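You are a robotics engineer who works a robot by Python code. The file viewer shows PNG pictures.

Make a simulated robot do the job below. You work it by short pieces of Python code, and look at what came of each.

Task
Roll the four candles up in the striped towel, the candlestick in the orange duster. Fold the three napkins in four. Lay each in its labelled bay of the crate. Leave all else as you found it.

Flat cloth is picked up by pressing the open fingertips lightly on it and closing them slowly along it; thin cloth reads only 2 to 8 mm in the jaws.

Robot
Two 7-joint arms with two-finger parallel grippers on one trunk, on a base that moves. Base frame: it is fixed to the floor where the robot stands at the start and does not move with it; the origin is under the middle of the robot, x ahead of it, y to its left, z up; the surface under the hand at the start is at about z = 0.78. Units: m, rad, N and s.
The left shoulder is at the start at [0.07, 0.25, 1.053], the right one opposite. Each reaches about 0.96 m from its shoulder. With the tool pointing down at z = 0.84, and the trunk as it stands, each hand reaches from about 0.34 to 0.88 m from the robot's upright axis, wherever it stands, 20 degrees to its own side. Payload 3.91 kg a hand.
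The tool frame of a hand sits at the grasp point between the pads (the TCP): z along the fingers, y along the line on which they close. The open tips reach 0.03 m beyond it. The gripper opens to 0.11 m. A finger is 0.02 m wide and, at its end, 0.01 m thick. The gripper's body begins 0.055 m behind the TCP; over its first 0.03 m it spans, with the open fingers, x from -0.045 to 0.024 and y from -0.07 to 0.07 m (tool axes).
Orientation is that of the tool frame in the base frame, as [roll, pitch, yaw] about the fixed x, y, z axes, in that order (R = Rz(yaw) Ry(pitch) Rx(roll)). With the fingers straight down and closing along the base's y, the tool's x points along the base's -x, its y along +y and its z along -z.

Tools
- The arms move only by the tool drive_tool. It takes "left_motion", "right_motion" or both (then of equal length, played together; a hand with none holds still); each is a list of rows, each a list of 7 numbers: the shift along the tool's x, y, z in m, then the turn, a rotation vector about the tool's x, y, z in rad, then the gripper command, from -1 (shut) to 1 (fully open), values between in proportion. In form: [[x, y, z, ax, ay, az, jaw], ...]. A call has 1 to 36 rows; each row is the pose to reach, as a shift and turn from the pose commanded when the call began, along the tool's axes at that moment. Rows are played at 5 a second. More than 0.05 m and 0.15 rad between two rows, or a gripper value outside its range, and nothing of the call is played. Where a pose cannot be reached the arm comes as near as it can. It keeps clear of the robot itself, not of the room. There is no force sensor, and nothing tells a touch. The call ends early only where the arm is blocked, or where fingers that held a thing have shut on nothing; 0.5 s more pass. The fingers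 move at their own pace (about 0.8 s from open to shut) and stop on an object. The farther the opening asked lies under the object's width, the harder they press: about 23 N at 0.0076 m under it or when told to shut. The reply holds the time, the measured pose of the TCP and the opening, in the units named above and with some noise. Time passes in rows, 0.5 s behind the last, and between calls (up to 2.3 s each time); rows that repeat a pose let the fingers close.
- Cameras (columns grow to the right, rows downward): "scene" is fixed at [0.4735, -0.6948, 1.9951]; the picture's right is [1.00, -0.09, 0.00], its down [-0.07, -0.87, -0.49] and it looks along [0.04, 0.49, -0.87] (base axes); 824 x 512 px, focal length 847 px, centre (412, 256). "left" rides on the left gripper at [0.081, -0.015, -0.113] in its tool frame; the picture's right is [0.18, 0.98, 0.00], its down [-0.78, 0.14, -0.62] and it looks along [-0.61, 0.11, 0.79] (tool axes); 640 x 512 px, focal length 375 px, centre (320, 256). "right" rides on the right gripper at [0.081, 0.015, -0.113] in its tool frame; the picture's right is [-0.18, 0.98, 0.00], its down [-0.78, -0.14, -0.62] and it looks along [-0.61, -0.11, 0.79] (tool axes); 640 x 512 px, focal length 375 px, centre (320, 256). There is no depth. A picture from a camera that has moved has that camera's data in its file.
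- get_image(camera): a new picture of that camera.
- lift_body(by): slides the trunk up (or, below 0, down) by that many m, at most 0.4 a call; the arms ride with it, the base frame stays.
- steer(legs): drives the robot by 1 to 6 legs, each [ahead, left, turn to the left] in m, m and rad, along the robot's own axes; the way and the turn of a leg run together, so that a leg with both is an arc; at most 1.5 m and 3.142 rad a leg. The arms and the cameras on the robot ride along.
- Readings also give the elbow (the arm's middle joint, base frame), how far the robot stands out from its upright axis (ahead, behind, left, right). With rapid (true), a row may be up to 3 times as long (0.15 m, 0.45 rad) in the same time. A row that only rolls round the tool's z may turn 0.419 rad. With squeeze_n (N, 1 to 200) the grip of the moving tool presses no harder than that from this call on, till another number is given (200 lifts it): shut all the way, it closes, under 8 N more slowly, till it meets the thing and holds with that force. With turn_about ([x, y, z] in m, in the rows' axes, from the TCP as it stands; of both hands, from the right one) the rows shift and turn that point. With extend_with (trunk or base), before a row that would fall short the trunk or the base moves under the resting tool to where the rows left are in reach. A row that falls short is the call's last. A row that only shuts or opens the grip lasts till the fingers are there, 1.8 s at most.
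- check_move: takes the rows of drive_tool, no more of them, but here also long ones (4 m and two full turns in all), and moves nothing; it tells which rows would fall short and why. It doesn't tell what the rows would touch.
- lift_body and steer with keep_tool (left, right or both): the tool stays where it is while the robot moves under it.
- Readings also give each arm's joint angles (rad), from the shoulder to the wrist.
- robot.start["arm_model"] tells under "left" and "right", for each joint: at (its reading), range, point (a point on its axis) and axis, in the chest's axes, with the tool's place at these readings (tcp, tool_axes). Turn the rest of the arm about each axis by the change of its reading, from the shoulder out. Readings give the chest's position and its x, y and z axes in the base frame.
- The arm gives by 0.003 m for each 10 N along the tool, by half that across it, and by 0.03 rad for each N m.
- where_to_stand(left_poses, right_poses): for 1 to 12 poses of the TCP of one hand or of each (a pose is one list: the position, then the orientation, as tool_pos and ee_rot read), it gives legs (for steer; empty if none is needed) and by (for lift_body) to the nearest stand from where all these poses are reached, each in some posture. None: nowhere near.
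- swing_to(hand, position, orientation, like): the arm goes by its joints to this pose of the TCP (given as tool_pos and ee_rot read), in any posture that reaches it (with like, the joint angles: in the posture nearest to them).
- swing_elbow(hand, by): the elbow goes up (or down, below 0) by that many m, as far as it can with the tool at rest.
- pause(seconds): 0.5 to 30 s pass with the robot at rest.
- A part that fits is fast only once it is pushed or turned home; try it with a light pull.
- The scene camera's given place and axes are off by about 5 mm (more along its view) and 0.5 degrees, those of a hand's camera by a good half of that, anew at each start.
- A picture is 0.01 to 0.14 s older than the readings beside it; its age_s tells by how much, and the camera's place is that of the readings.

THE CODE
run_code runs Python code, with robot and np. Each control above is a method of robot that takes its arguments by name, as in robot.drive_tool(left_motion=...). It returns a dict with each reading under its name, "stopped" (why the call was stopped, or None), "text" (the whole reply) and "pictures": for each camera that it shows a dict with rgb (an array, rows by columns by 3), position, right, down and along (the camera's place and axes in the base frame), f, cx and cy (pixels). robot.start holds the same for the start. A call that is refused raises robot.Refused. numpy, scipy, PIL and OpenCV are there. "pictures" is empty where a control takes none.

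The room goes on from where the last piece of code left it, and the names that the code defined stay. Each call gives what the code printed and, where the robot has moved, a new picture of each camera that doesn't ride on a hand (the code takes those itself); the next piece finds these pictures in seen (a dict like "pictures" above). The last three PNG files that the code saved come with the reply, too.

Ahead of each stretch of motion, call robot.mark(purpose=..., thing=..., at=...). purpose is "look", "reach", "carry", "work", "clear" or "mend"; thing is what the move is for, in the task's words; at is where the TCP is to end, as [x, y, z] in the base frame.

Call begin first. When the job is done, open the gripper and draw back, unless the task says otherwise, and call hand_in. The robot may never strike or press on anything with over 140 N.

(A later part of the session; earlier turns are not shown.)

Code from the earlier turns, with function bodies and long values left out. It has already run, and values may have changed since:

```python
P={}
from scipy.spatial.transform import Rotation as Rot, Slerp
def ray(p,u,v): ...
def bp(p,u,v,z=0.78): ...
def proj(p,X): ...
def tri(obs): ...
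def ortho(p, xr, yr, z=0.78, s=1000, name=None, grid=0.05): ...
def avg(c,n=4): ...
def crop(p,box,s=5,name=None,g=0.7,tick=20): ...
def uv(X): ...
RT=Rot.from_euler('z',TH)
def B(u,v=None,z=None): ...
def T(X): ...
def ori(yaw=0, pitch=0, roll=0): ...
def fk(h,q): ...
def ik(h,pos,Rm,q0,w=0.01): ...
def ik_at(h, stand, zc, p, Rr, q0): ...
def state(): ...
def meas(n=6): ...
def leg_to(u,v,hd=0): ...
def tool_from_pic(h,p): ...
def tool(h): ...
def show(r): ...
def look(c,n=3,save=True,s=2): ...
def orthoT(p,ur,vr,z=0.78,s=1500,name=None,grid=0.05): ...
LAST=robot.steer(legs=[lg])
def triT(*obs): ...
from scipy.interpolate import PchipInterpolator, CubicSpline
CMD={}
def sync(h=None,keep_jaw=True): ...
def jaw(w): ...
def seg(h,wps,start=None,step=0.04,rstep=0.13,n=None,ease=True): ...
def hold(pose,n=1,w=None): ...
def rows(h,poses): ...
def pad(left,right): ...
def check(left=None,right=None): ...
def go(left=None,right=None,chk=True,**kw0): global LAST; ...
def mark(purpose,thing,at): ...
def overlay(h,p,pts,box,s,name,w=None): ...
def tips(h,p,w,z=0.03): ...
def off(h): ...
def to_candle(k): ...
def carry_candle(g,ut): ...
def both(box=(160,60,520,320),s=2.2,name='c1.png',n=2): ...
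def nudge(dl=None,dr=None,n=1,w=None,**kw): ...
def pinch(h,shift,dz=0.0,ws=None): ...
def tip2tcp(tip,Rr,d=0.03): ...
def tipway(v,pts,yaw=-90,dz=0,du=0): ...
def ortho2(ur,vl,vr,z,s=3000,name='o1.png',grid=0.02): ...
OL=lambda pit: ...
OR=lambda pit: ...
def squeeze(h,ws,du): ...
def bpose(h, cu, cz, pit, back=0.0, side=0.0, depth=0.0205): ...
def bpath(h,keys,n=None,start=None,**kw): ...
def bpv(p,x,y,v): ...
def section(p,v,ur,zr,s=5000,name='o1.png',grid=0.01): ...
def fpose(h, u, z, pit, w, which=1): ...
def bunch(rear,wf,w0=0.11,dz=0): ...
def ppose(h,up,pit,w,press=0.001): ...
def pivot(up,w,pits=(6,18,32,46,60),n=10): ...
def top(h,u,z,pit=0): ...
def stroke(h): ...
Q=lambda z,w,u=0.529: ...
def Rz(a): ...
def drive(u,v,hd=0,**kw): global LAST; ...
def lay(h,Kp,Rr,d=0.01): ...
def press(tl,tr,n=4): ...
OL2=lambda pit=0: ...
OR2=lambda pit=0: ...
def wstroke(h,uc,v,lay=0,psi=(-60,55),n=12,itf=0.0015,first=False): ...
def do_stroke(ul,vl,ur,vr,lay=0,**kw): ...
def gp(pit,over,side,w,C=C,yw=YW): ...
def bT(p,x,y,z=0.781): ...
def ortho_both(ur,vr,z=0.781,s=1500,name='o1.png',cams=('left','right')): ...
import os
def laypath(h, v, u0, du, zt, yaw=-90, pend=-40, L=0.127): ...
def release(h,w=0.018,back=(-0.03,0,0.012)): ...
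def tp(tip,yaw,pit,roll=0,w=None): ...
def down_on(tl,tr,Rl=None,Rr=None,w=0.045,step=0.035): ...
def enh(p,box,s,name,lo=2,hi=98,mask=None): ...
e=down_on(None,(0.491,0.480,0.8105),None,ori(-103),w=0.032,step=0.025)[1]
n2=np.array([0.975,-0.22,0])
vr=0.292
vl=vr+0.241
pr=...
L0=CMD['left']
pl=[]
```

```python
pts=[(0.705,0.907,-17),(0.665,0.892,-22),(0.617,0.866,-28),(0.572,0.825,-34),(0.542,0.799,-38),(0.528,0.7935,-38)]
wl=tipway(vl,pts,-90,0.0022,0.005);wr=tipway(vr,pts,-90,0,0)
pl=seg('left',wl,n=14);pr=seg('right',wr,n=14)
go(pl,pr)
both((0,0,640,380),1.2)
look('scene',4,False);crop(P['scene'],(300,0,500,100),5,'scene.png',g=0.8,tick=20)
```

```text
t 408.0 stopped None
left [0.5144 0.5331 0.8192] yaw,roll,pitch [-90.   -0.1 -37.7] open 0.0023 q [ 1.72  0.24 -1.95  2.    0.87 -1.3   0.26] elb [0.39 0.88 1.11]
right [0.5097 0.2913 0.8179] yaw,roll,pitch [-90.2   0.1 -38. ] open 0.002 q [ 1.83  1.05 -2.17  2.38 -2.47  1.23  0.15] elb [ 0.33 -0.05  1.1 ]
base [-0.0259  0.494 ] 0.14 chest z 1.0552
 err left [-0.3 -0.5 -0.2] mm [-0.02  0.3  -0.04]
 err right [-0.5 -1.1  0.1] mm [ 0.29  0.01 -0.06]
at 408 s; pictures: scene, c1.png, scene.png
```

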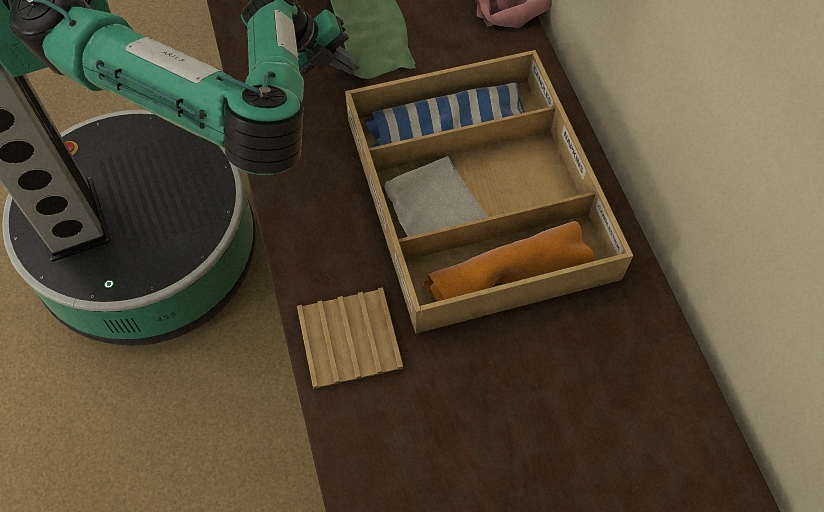

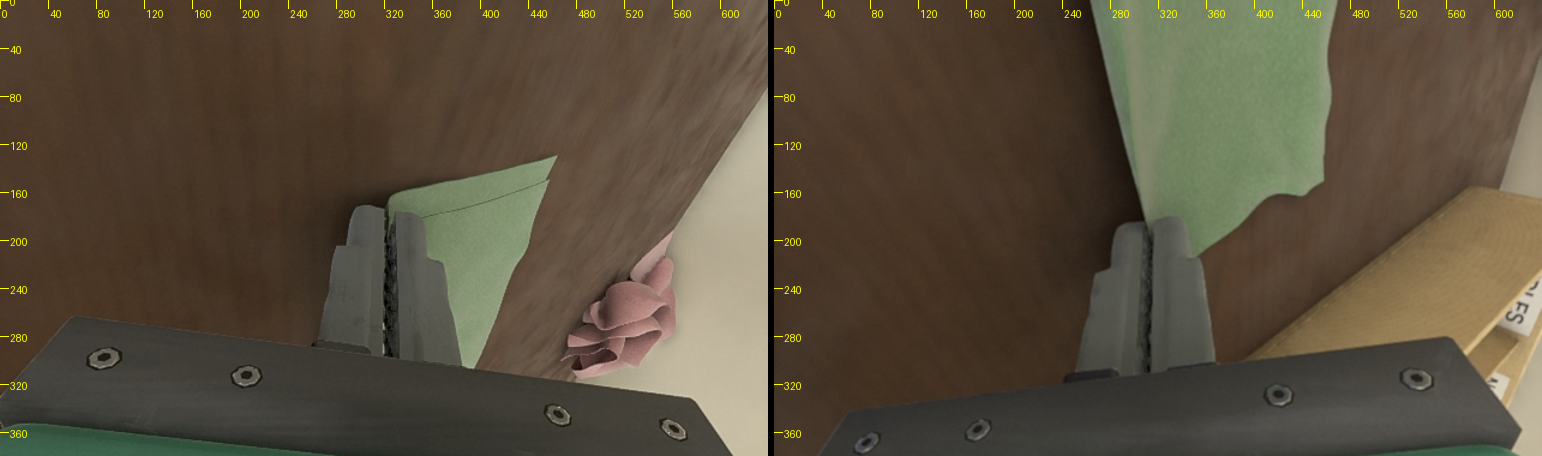

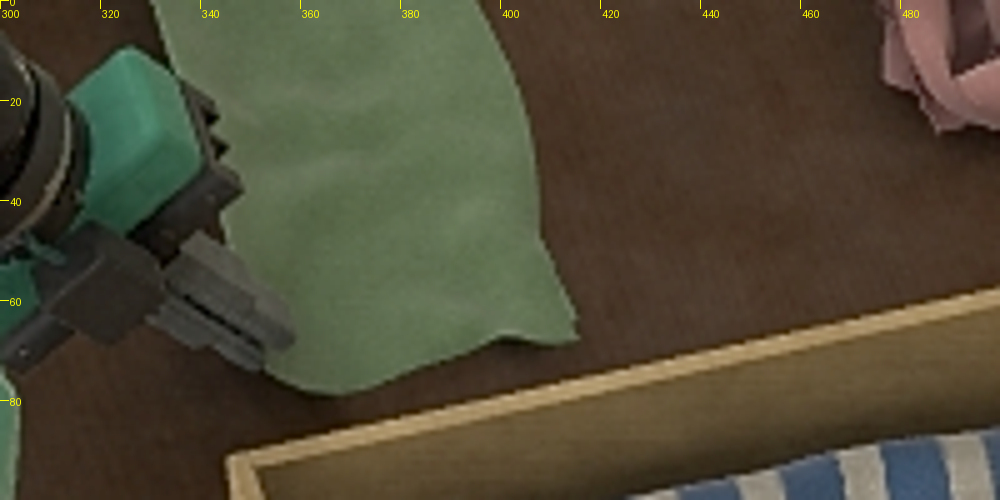

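```python
mark('reach','green napkin',(0.58,0.41,0.812))
pl=release('left');pr=release('right')
pl+=seg('left',[((0.50,0.545,0.885),ori(-85,-28),0.03),((0.48,0.55,0.925),ori(-45,-22),0.045),((0.46,0.55,0.925),ori(0,-20),0.05)],start=pl[-1],n=17)
pr+=seg('right',[((0.50,0.30,0.89),ori(-82,-26),0.03),((0.54,0.34,0.935),ori(-45,-8),0.045),((0.585,0.385,0.93),ori(0,8),0.05)],start=pr[-1],n=17)
print(check(pl,pr))
go(pl,pr)
look('left',3,False);look('right',4,False)
ortho_both((0.47,0.70),(0.24,0.59),z=0.784,s=2300);os.remove('_t.png')
enh(P['right'],(100,0,600,280),2.4,'a.png',mask=lambda r:r[...,1]>r[...,0]+8)
```

```text
every row is in reach
t 413.2 stopped None
left [0.4602 0.5506 0.924 ] yaw,roll,pitch [  0.2  -0.1 -20. ] open 0.0481 q [ 1.75  0.35 -1.61  2.06  1.38 -1.51  1.58] elb [0.37 0.92 1.12]
right [0.5853 0.3847 0.9308] yaw,roll,pitch [-0.4 -0.   8. ] open 0.0481 q [ 1.92  0.66 -1.89  1.67 -1.19  1.52 -2.06] elb [0.42 0.07 1.16]
base [-0.0259  0.494 ] 0.14 chest z 1.055
 err left [ 0.1  0.6 -1. ] mm [-0.08  0.    0.19]
 err right [ 0.5 -0.7  0.4] mm [-0.   -0.05 -0.3 ]
at 413 s; pictures: scene, o1.png, a.png
```

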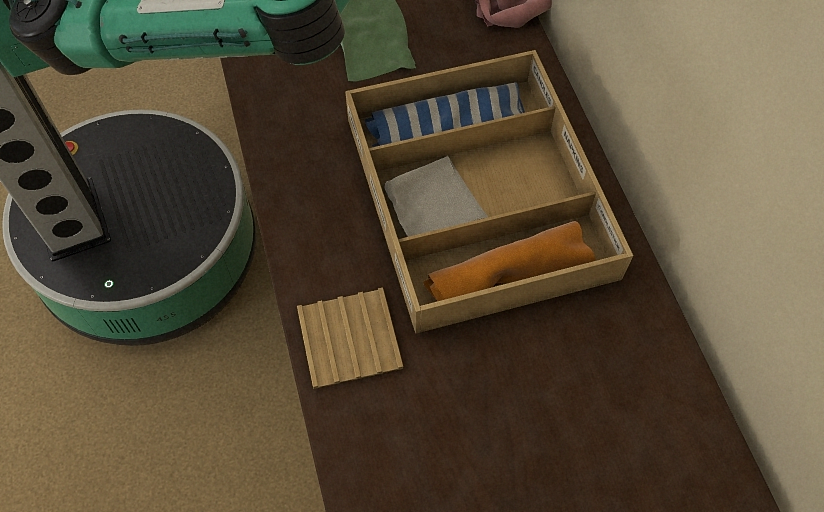

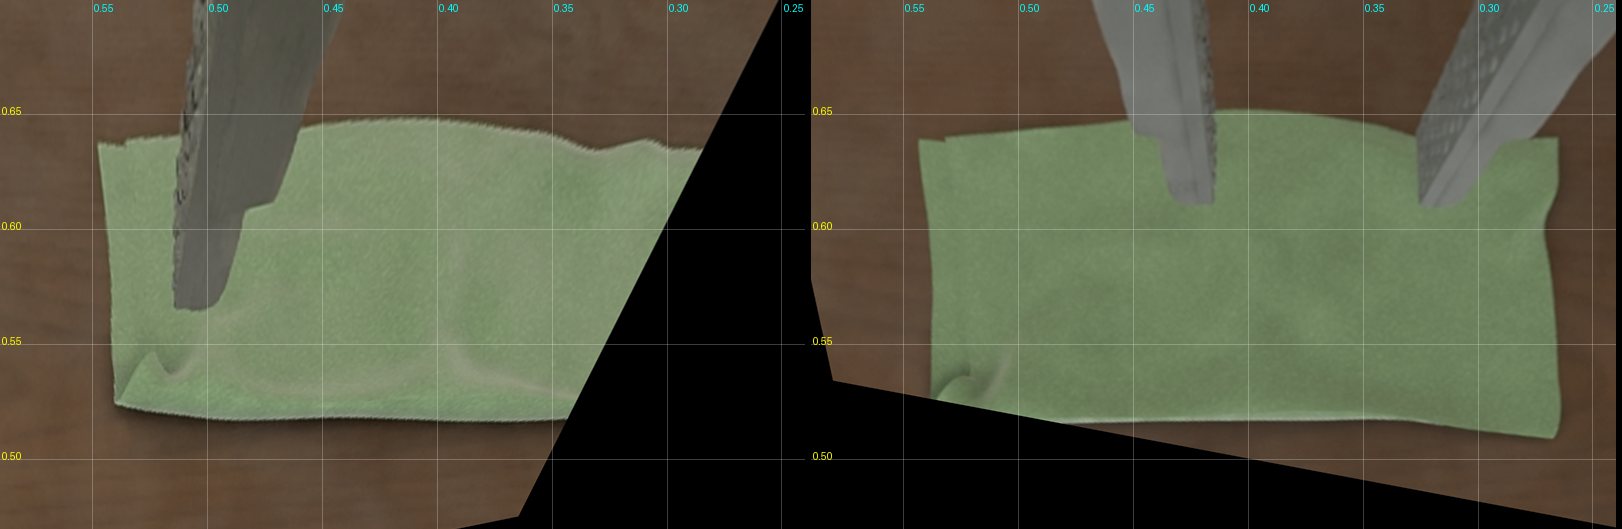

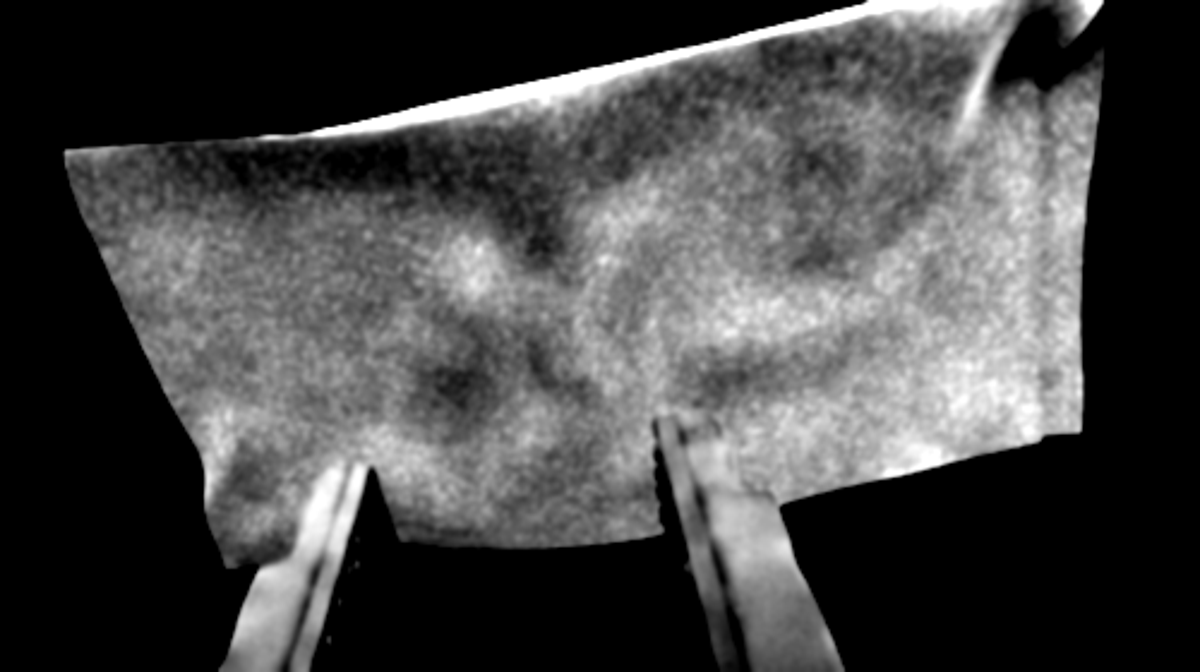

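```python
LAM=22
def pair(c,phi,s,w=None,lam=LAM,dl=(0,0,0),dr=(0,0,0),pit=0):
    # c = tip centre (right hand's frame); phi=0: left hand near, right hand far; phi=-90: side by side
    Rp_=RT*Rot.from_euler('y',pit,degrees=True)*RT.inv()
    Rl=Rp_*Rz(phi)*ori(0,-lam);Rr=Rp_*Rz(phi)*ori(0,lam)
    d=np.array([np.cos(np.radians(phi)),np.sin(np.radians(phi)),0])
    return [tip2tcp(np.array(c)-d*s/2+dl,Rl),Rl,w],[tip2tcp(np.array(c)+d*s/2+dr,Rr),Rr,w]
sync();CMD['left'][2]=CMD['right'][2]=0.05
c0=np.array([0.583,0.402,0.7862]);DL=np.array([0.001,0.003,0.0023]);SP=0.084
hl,hr=pair(c0+[0,0,0.05],0,SP+0.02,0.05,dl=DL)
ml,mr=pair(c0+[0,0,0.011],0,SP,0.05,dl=DL)
tl,tr=pair(c0+[0,0,-0.0015],0,SP,0.05,dl=DL)
pl=seg('left',[hl,ml],n=9);pr=seg('right',[hr,mr],n=9)
pl2=seg('left',[tl],start=pl[-1],n=3,ease=False);pr2=seg('right',[tr],start=pr[-1],n=3,ease=False)
print(check(pl+pl2,pr+pr2))
# later poses by my own model
for st in [(-0.026,0.494,0.14)]:
    for phi in (0,-30,-60,-90):
        a,b=pair((0.58,0.40,1.0),phi,SP)
        ql,el=ik_at('left',st,1.056,a[0],a[1],np.array(LAST['left_joint angles']));qr,er=ik_at('right',st,1.056,b[0],b[1],np.array(LAST['right_joint angles']))
        print(phi,round(el*1000),ql.round(2),round(er*1000),qr.round(2))
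for st in [(-0.026,-0.03,0),(-0.026,0.0,0.0),(-0.026,0.05,0.0)]:
    for c in [(0.60,-0.03,0.93),(0.785,-0.03,0.808)]:
        a,b=pair(c,-90,SP)
        ql,el=ik_at('left',st,1.056,a[0],a[1],np.array([1.8,0.2,-1.66,1.4,1.8,-1.56,-0.44]));qr,er=ik_at('right',st,1.056,b[0],b[1],np.array([2,0.6,-2,1.5,-1.3,1.3,-0.6]))
        print(st,c,round(el*1000),ql.round(2),round(er*1000),qr.round(2))
```

```text
every row is in reach
0 0 [ 1.87 -0.06 -1.51  1.51  1.49 -1.58  1.44] 0 [ 1.93  0.48 -1.81  1.2  -0.96  1.87 -2.26]
-30 0 [ 1.81  0.08 -1.46  1.6   1.52 -1.45  0.88] 0 [ 1.97  0.63 -1.85  1.33 -0.87  1.7  -1.78]
-60 0 [ 1.71  0.14 -1.36  1.53  1.62 -1.43  0.23] 0 [ 2.05  0.78 -1.91  1.53 -0.87  1.47 -1.27]
-90 0 [ 1.62  0.09 -1.25  1.33  1.72 -1.55 -0.45] 0 [ 2.16  0.9  -1.98  1.76 -0.97  1.26 -0.68]
(-0.026, -0.03, 0) (0.6, -0.03, 0.93) 0 [ 1.68  0.52 -1.54  1.57  1.86 -1.33 -0.53] 0 [ 1.88  0.51 -1.82  1.57 -1.08  1.16 -0.61]
(-0.026, -0.03, 0) (0.785, -0.03, 0.808) 0 [ 1.5   0.1  -1.55  0.56  1.87 -1.36 -1.16] 0 [ 1.56  0.1  -1.76  0.56 -1.06  1.3  -1.18]
(-0.026, 0.0, 0.0) (0.6, -0.03, 0.93) 0 [ 1.68  0.46 -1.54  1.54  1.85 -1.32 -0.5 ] 0 [ 1.88  0.57 -1.83  1.59 -1.08  1.17 -0.65]
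(-0.026, 0.0, 0.0) (0.785, -0.03, 0.808) 0 [ 1.5   0.02 -1.55  0.48  1.87 -1.36 -1.16] 0 [ 1.56  0.16 -1.76  0.61 -1.05  1.3  -1.2 ]
(-0.026, 0.05, 0.0) (0.6, -0.03, 0.93) 0 [ 1.68  0.35 -1.54  1.48  1.84 -1.31 -0.45] 0 [ 1.89  0.67 -1.84  1.62 -1.07  1.2  -0.73]
(-0.026, 0.05, 0.0) (0.785, -0.03, 0.808) 0 [ 1.5  -0.15 -1.55  0.25  1.89 -1.37 -1.21] 0 [ 1.57  0.25 -1.77  0.66 -1.05  1.31 -1.24]
at 413 s; pictures: scene
```

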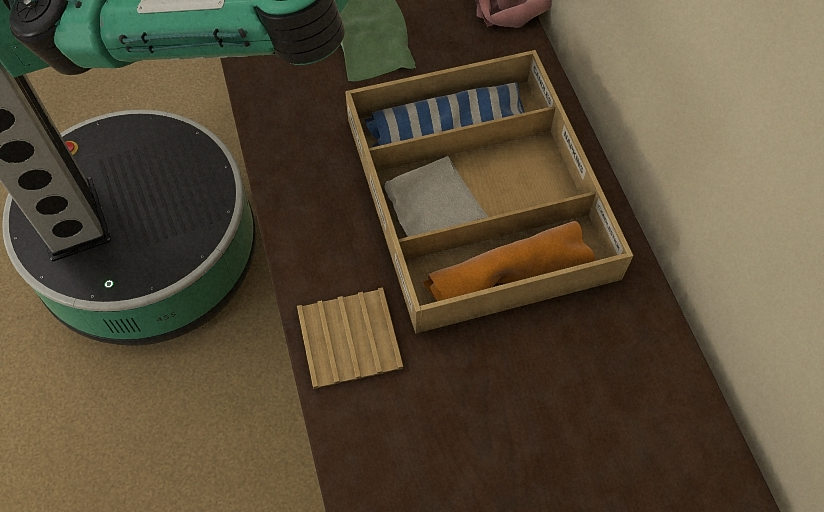

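```python
go(pl+pl2,pr+pr2)
e=[np.mean([off(h)[2] for i in range(2)]) for h in ['left','right']];print(e)
both((0,0,640,380),1.2)
```

```text
t 416.0 stopped None
left [0.5308 0.4036 0.8156] yaw,roll,pitch [ -0.2  -0.2 -22.2] open 0.0481 q [ 1.6  -0.05 -1.76  1.6   1.2  -1.37  1.58] elb [0.41 0.77 1.06]
right [0.6366 0.402  0.8146] yaw,roll,pitch [-0.  -0.1 21.9] open 0.0481 q [ 1.68  0.48 -1.93  1.27 -1.09  1.56 -2.3 ] elb [0.46 0.14 1.09]
base [-0.0259  0.494 ] 0.14 chest z 1.0542
 err left [-0.1 -1.8  1. ] mm [ 0.08 -0.2  -0.23]
 err right [ 0.3 -0.2  1.6] mm [ 0.03 -0.07  0.14]
[np.float64(0.0009590353868939028), np.float64(0.0015776878553978024)]
at 416 s; pictures: scene, c1.png
```

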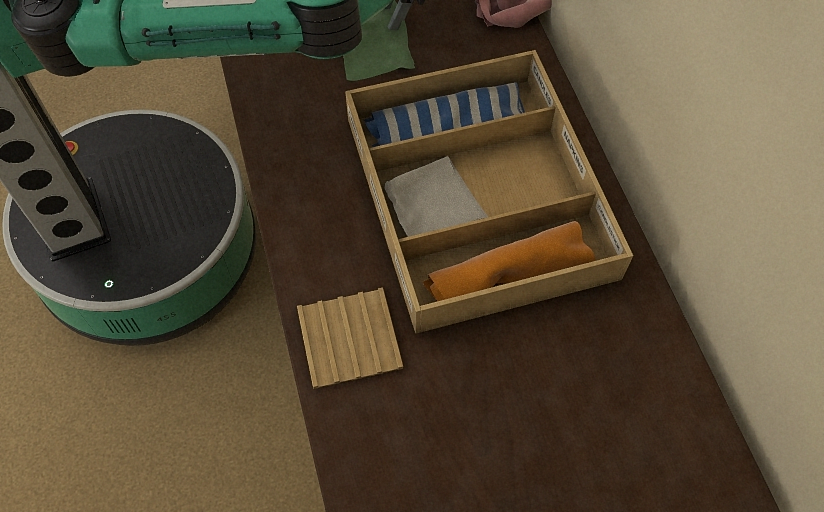

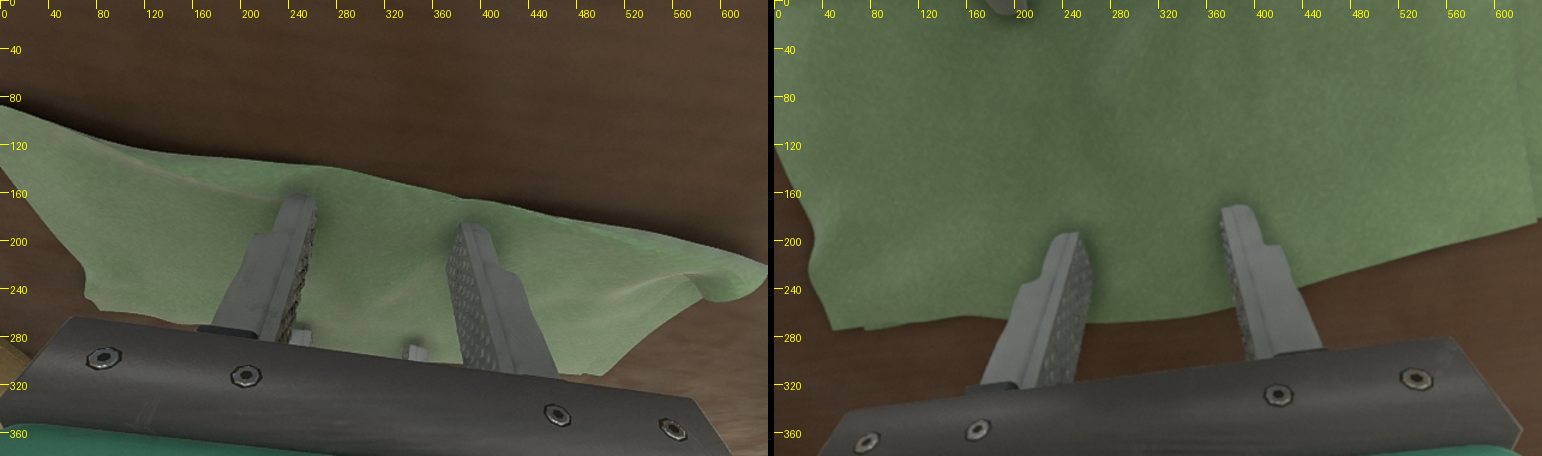

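```python
W3=[0.045,0.04,0.035,0.03,0.025,0.02,0.016,0.012,0,0]
go(pinch('left',[0,0,0],e[0]-0.002,ws=W3),pinch('right',[0,0,0],e[1]-0.002,ws=W3),squeeze_n=25)
both((0,0,640,380),1.2)
look('scene',4,False);crop(P['scene'],(300,0,480,100),6,'scene.png',g=0.8,tick=20)
```

```text
t 423.0 stopped None
left [0.531 0.404 0.816] yaw,roll,pitch [ -0.1   0.  -22.3] open 0.0046 q [ 1.6  -0.05 -1.76  1.59  1.2  -1.37  1.58] elb [0.41 0.77 1.06]
right [0.6364 0.4029 0.8147] yaw,roll,pitch [ 0.3  0.3 22.1] open 0.0096 q [ 1.67  0.48 -1.92  1.26 -1.09  1.56 -2.31] elb [0.46 0.14 1.08]
base [-0.0259  0.494 ] 0.14 chest z 1.0541
 err left [ 0.3 -1.   2.2] mm [ 0.24 -0.28 -0.12]
 err right [0.2 0.6 1.9] mm [0.49 0.12 0.29]
at 423 s; pictures: scene, c1.png, scene.png
```

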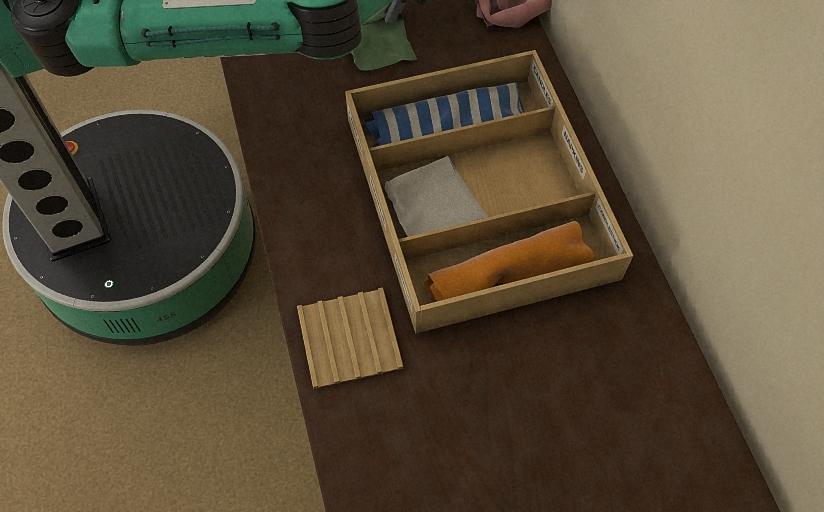

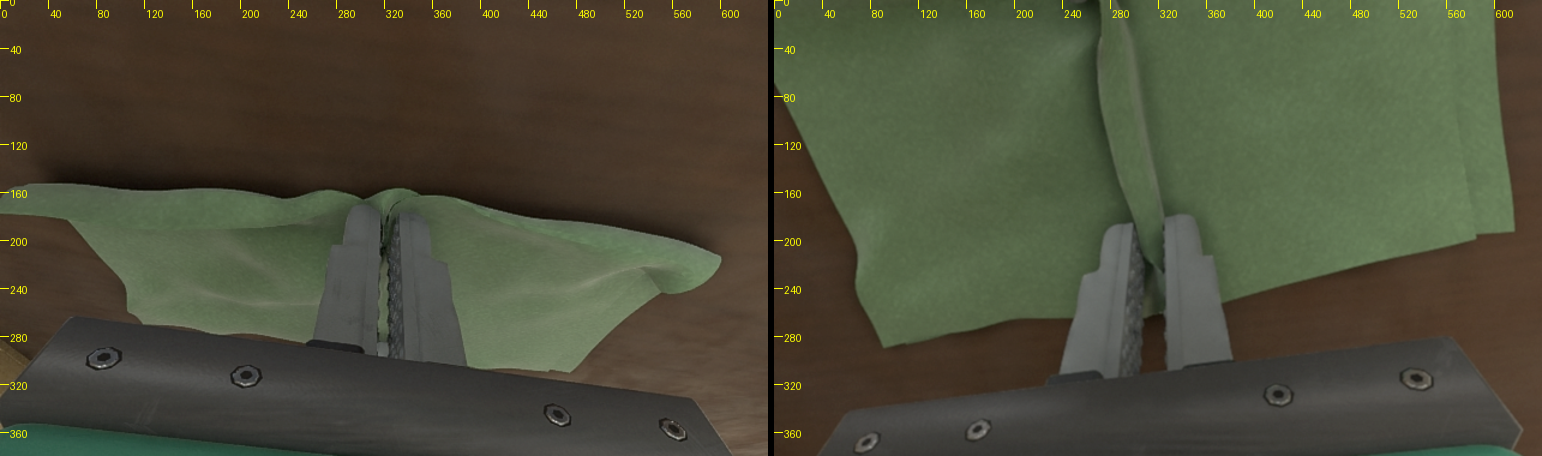

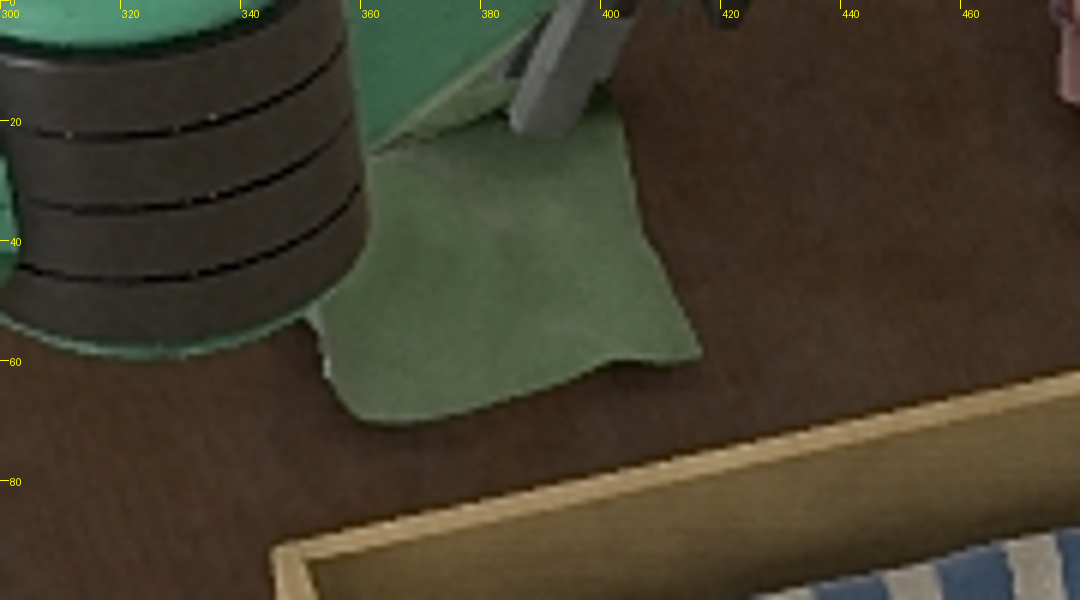

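```python
mark('carry','green napkin',(0.785,-0.03,0.835))
def pairpath(wps,n,s=None,w=0.0,ease=True):
    # wps: list of (c,phi,dl[,pit]); smooth interpolation of the pair's centre and angle
    X=np.array([list(q[0])+[q[1]]+list(q[2])+[q[3] if len(q)>3 else 0] for q in wps],float)
    d=np.maximum(np.linalg.norm(np.diff(X[:,:3],axis=0),axis=1)/0.03,np.abs(np.diff(X[:,3]))/7);t=np.r_[0,np.cumsum(d)]
    f=PchipInterpolator(t,X) if len(wps)>2 else (lambda x:X[0]+(X[1]-X[0])*x/t[-1])
    wg=np.ones(n)
    if ease and n>2: wg[0]=wg[-1]=0.5
    out=[pair(f(x)[:3],f(x)[3],s or SP,w,dl=f(x)[4:7],pit=f(x)[7]) for x in np.cumsum(wg)/wg.sum()*t[-1]]
    return [o[0] for o in out],[o[1] for o in out]
DL2=np.array([0.005,0.003,0.002])
pl,pr=pairpath([(c0+[0,0,-0.002],0,DL),(c0+[0,0,0.135],0,DL)],8)
pl2,pr2=pairpath([(c0+[0,0,0.135],0,DL),((0.592,0.44,0.985),-30,DL),((0.607,0.521,1.012),-78.5,DL2)],14)
print(check(pl+pl2,pr+pr2))
go(pl+pl2,pr+pr2)
both((0,0,640,380),1.2)
```

```text
every row is in reach
t 427.9 stopped None
left [0.6013 0.5756 1.0425] yaw,roll,pitch [-77.9 -21.9  -4.7] open 0.002 q [ 1.68  0.36 -1.3   1.45  1.79 -1.52 -0.38] elb [0.37 0.93 1.1 ]
right [0.6176 0.4691 1.0402] yaw,roll,pitch [-77.4  21.7   4.5] open 0.009 q [ 2.11  0.56 -1.96  1.51 -0.84  1.25 -0.84] elb [0.41 0.1  1.23]
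base [-0.0259  0.494 ] 0.14 chest z 1.055
 err left [-0.1 -1.4  0.3] mm [-0.3  -0.16 -0.17]
 err right [-0.4 -0.2 -0.1] mm [ 0.26 -0.18  0.38]
at 428 s; pictures: scene, c1.png
```

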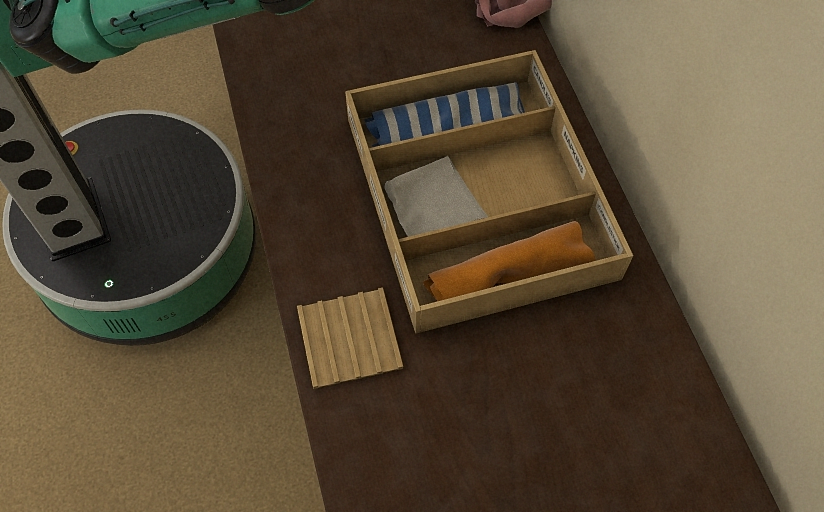

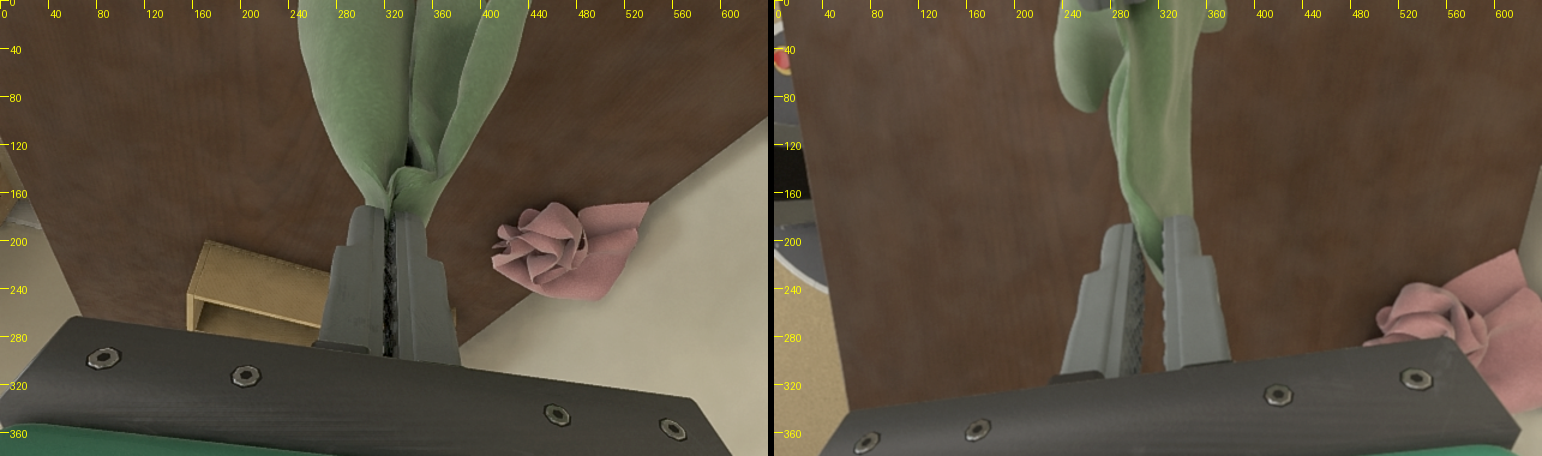

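```python
drive(-0.028,0.07,-0.06)
both((0,0,640,380),1.2)
look('scene',3,False);crop(P['scene'],(340,40,600,260),4.5,'scene.png',g=0.8,tick=20)
def tipof(h):
    p,R_=tool(h);return T(p+R_.apply([0,0,0.03]))
print(tipof('left'),tipof('right'))
```

```text
t 431.3 stopped None
left [0.6022 0.0251 1.042 ] yaw,roll,pitch [-90.3 -22.2   0.1] open 0.002 q [ 1.69  0.36 -1.3   1.44  1.79 -1.52 -0.38] elb [0.44 0.41 1.1 ]
right [ 0.5963 -0.0828  1.0402] yaw,roll,pitch [-89.8  22.2  -0.1] open 0.009 q [ 2.11  0.56 -1.96  1.51 -0.84  1.26 -0.85] elb [ 0.31 -0.4   1.23]
base [-0.0259  0.0713] -0.067 chest z 1.0549
[0.7, 0.29, 0.45, 0.53]
[0.6021 0.0138 1.0141] [ 0.5959 -0.0709  1.0119]
at 432 s; pictures: scene, c1.png, scene.png
```

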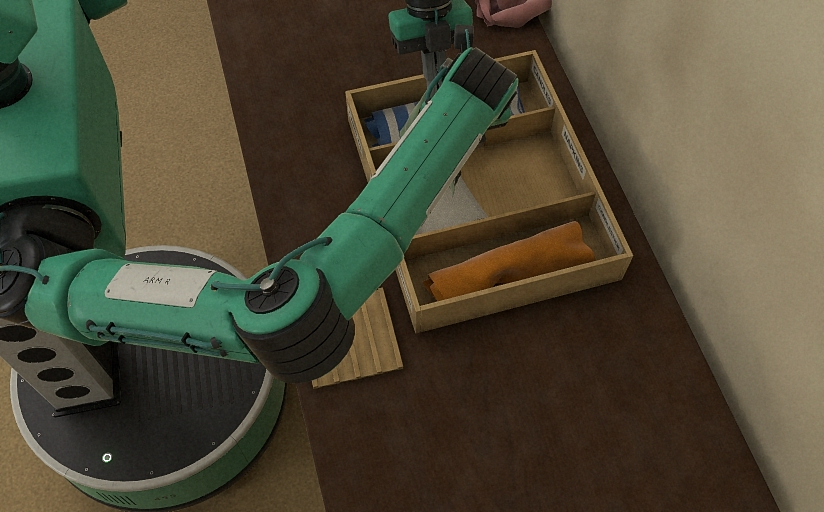

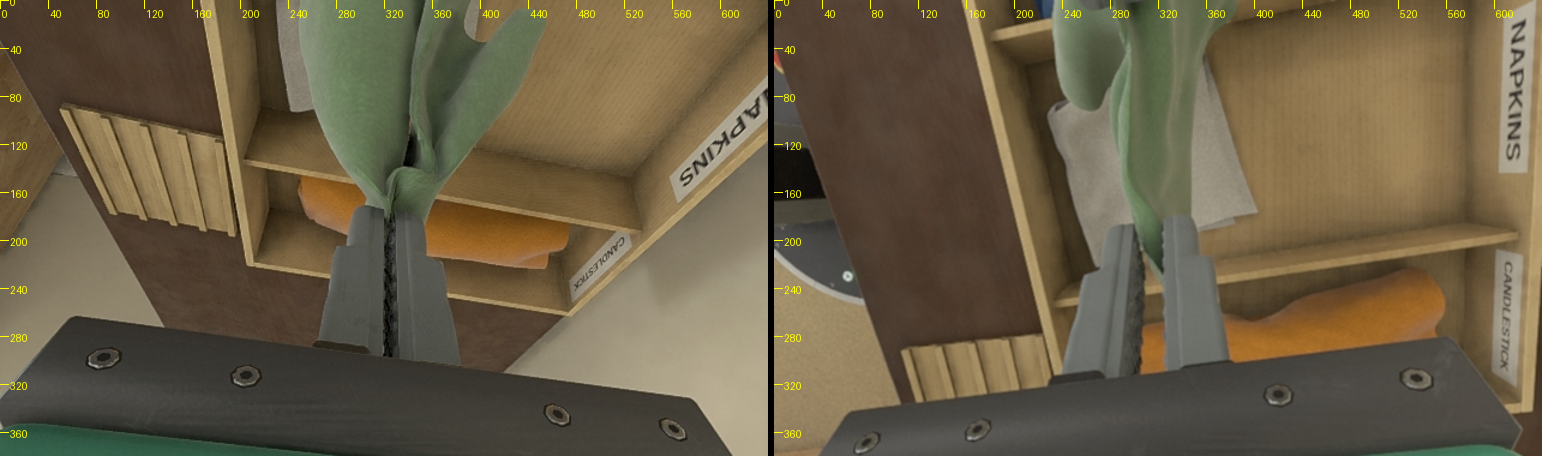

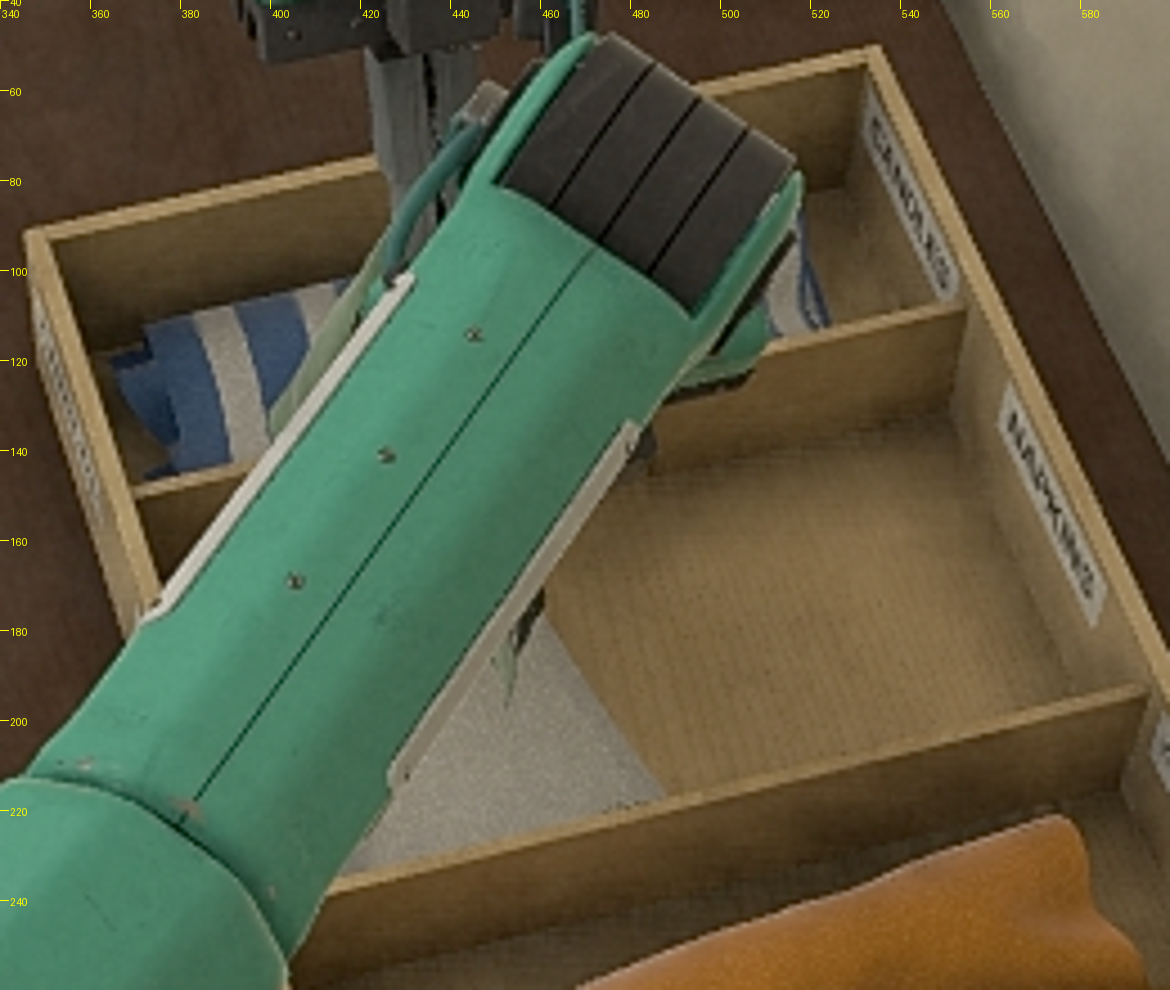

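```python
Lp=P['left'];Rp=P['right'];S=P['scene']
tL=tipof('left')
for z in (0.89,0.90,0.91,0.92):
    a=bT(Lp,437,12,z);print(z,a.round(3),round(np.linalg.norm(a-tL),3),proj(Rp,B(a)).round(0) if hasattr(proj(Rp,B(a)),'round') else proj(Rp,B(a)))
for z in (0.89,0.91):
    print('near',bT(Rp,262,92,z).round(3),bT(Rp,238,20,z).round(3),'far',bT(Rp,370,25,z).round(3))
print([bpv(S,453,196,v).round(3) for v in (-0.08,-0.09,-0.10)],[bpv(S,459,178,v).round(3) for v in (-0.07,-0.09)],[bpv(S,399,135,v).round(3) for v in (0.0,0.02)])
crop(Lp,(220,0,480,200),4.5,'left.png',g=0.9,tick=20)
```

```text
0.89 [0.655 0.041 0.89 ] 0.137 [393.  -5.]
0.9 [0.652 0.045 0.9  ] 0.128 [390. -19.]
0.91 [0.649 0.05  0.91 ] 0.12 [386. -34.]
0.92 [0.646 0.054 0.92 ] 0.111 [381. -50.]
near [ 0.558 -0.002  0.89 ] [0.551 0.045 0.89 ] far [0.638 0.026 0.89 ]
near [ 0.561 -0.006  0.91 ] [0.555 0.038 0.91 ] far [0.636 0.021 0.91 ]
[array([ 0.597, -0.08 ,  0.885]), array([ 0.593, -0.09 ,  0.901]), array([ 0.589, -0.1  ,  0.917])] [array([ 0.608, -0.07 ,  0.916]), array([ 0.6  , -0.09 ,  0.947])] [array([0.532, 0.   , 0.964]), array([0.537, 0.02 , 0.937])]
at 432 s; pictures: left.png
```

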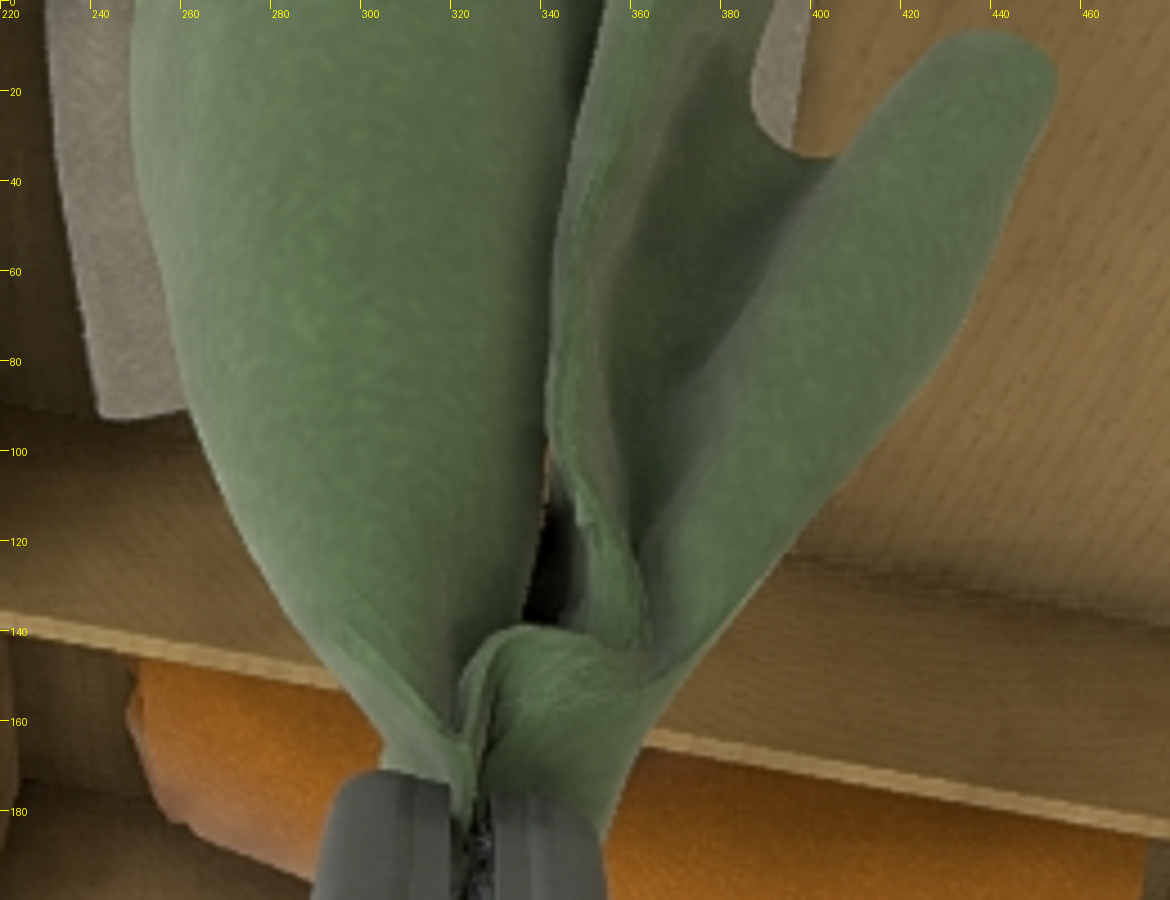

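```python
sync();CMD['left'][2]=CMD['right'][2]=0.0
cc=(tipof('left')-DL2+tipof('right'))/2;print(cc)
vb=-0.034
pl,pr=pairpath([(cc,-90,DL2),((0.562,vb,0.955),-90,DL2),((0.55,vb,0.922),-90,DL2)],6)
pl2,pr2=pairpath([((0.55,vb,0.922),-90,DL2),((0.575,vb,0.904),-90,DL2),((0.635,vb,0.893),-90,DL2),((0.68,vb,0.873),-90,DL2),((0.725,vb,0.84),-90,DL2),((0.76,vb,0.817),-90,DL2),((0.786,vb,0.811),-90,DL2)],17)
print(check(pl+pl2,pr+pr2))
go(pl+pl2[:8],pr+pr2[:8])
both((0,0,640,380),1.2)
look('scene',3,False);crop(P['scene'],(340,40,600,260),4.5,'scene.png',g=0.8,tick=20)
```

```text
[ 0.5965 -0.03    1.012 ]
every row is in reach
t 435.5 stopped None
left [0.6698 0.0227 0.9111] yaw,roll,pitch [-90.3 -22.3   0. ] open 0.002 q [ 1.52  0.31 -1.39  1.26  1.68 -1.38 -0.58] elb [0.45 0.39 1.04]
right [ 0.6653 -0.0874  0.9097] yaw,roll,pitch [-89.8  21.8   0. ] open 0.009 q [ 1.87  0.47 -2.    1.31 -0.91  1.14 -1.  ] elb [ 0.36 -0.37  1.16]
base [-0.026   0.0714] -0.067 chest z 1.0552
 err left [ 0.2 -0.  -0.3] mm [-0.27 -0.05 -0.24]
 err right [-0.1 -0.4  0. ] mm [-0.1   0.02  0.2 ]
at 436 s; pictures: scene, c1.png, scene.png
```

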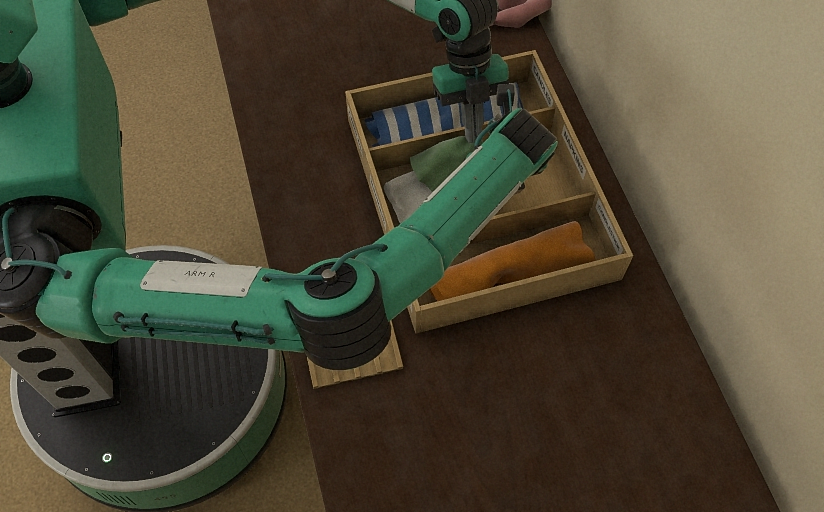

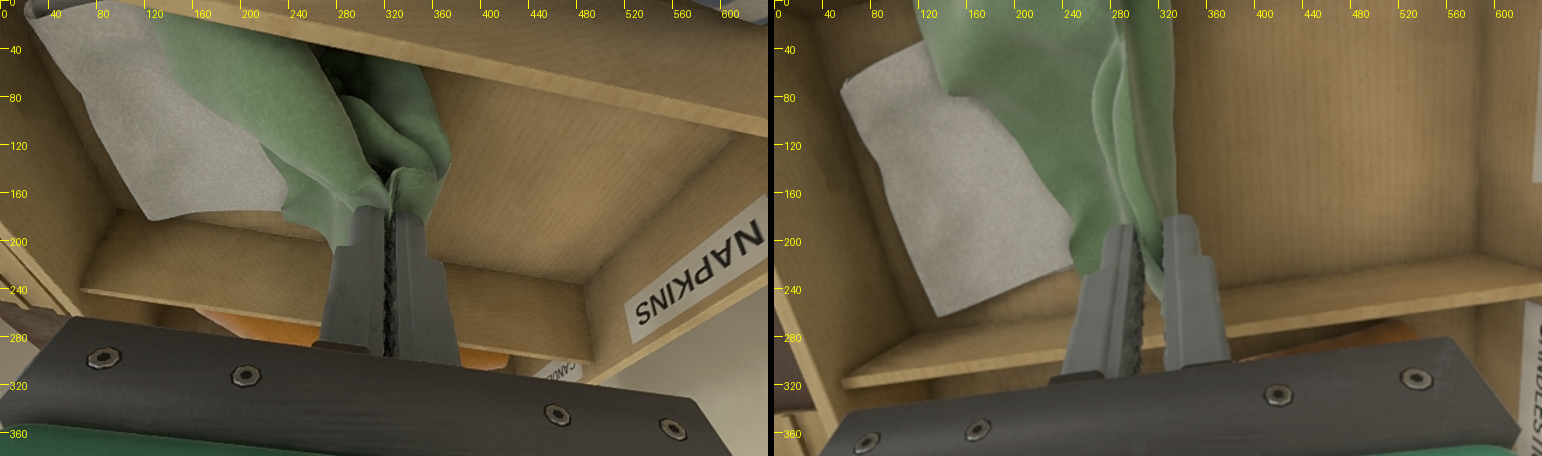

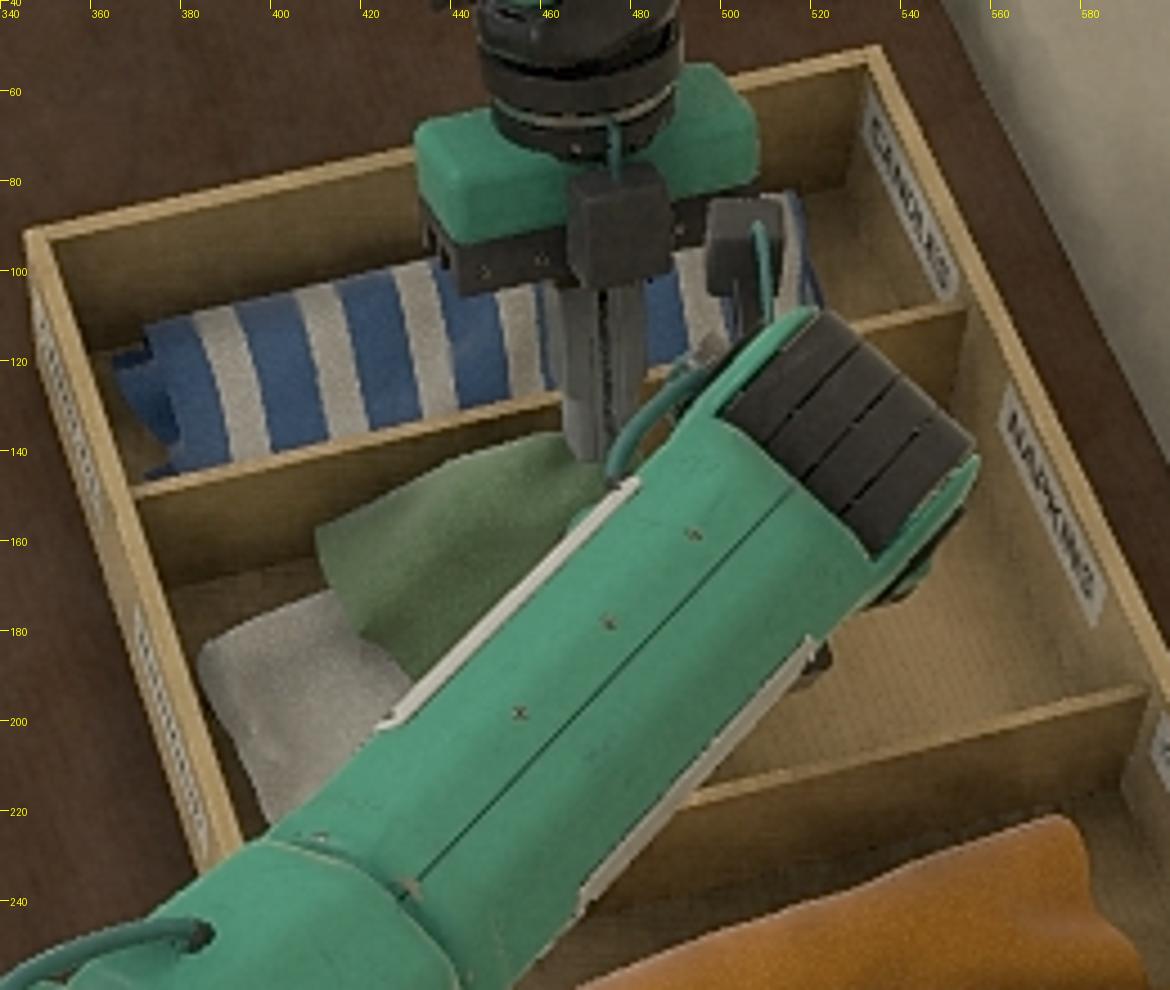

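```python
go(pl2[8:],pr2[8:])
both((0,0,640,380),1.2)
look('scene',3,False);crop(P['scene'],(360,40,620,260),4.5,'scene.png',g=0.8,tick=20)
```

```text
t 438.8 stopped None
left [0.7905 0.0218 0.8408] yaw,roll,pitch [-89.8 -21.9  -0. ] open 0.002 q [ 1.48 -0.03 -1.34  0.43  1.66 -1.39 -1.08] elb [0.45 0.26 1.02]
right [ 0.7868 -0.0882  0.8398] yaw,roll,pitch [-89.8  21.9   0. ] open 0.009 q [ 1.61  0.12 -1.92  0.49 -0.87  1.35 -1.37] elb [ 0.42 -0.24  1.06]
base [-0.026   0.0714] -0.067 chest z 1.0552
 err left [-1.1 -0.5  0.1] mm [ 0.13 -0.02  0.23]
 err right [-0.4 -1.1  0.3] mm [-0.05  0.02  0.24]
at 439 s; pictures: scene, c1.png, scene.png
```

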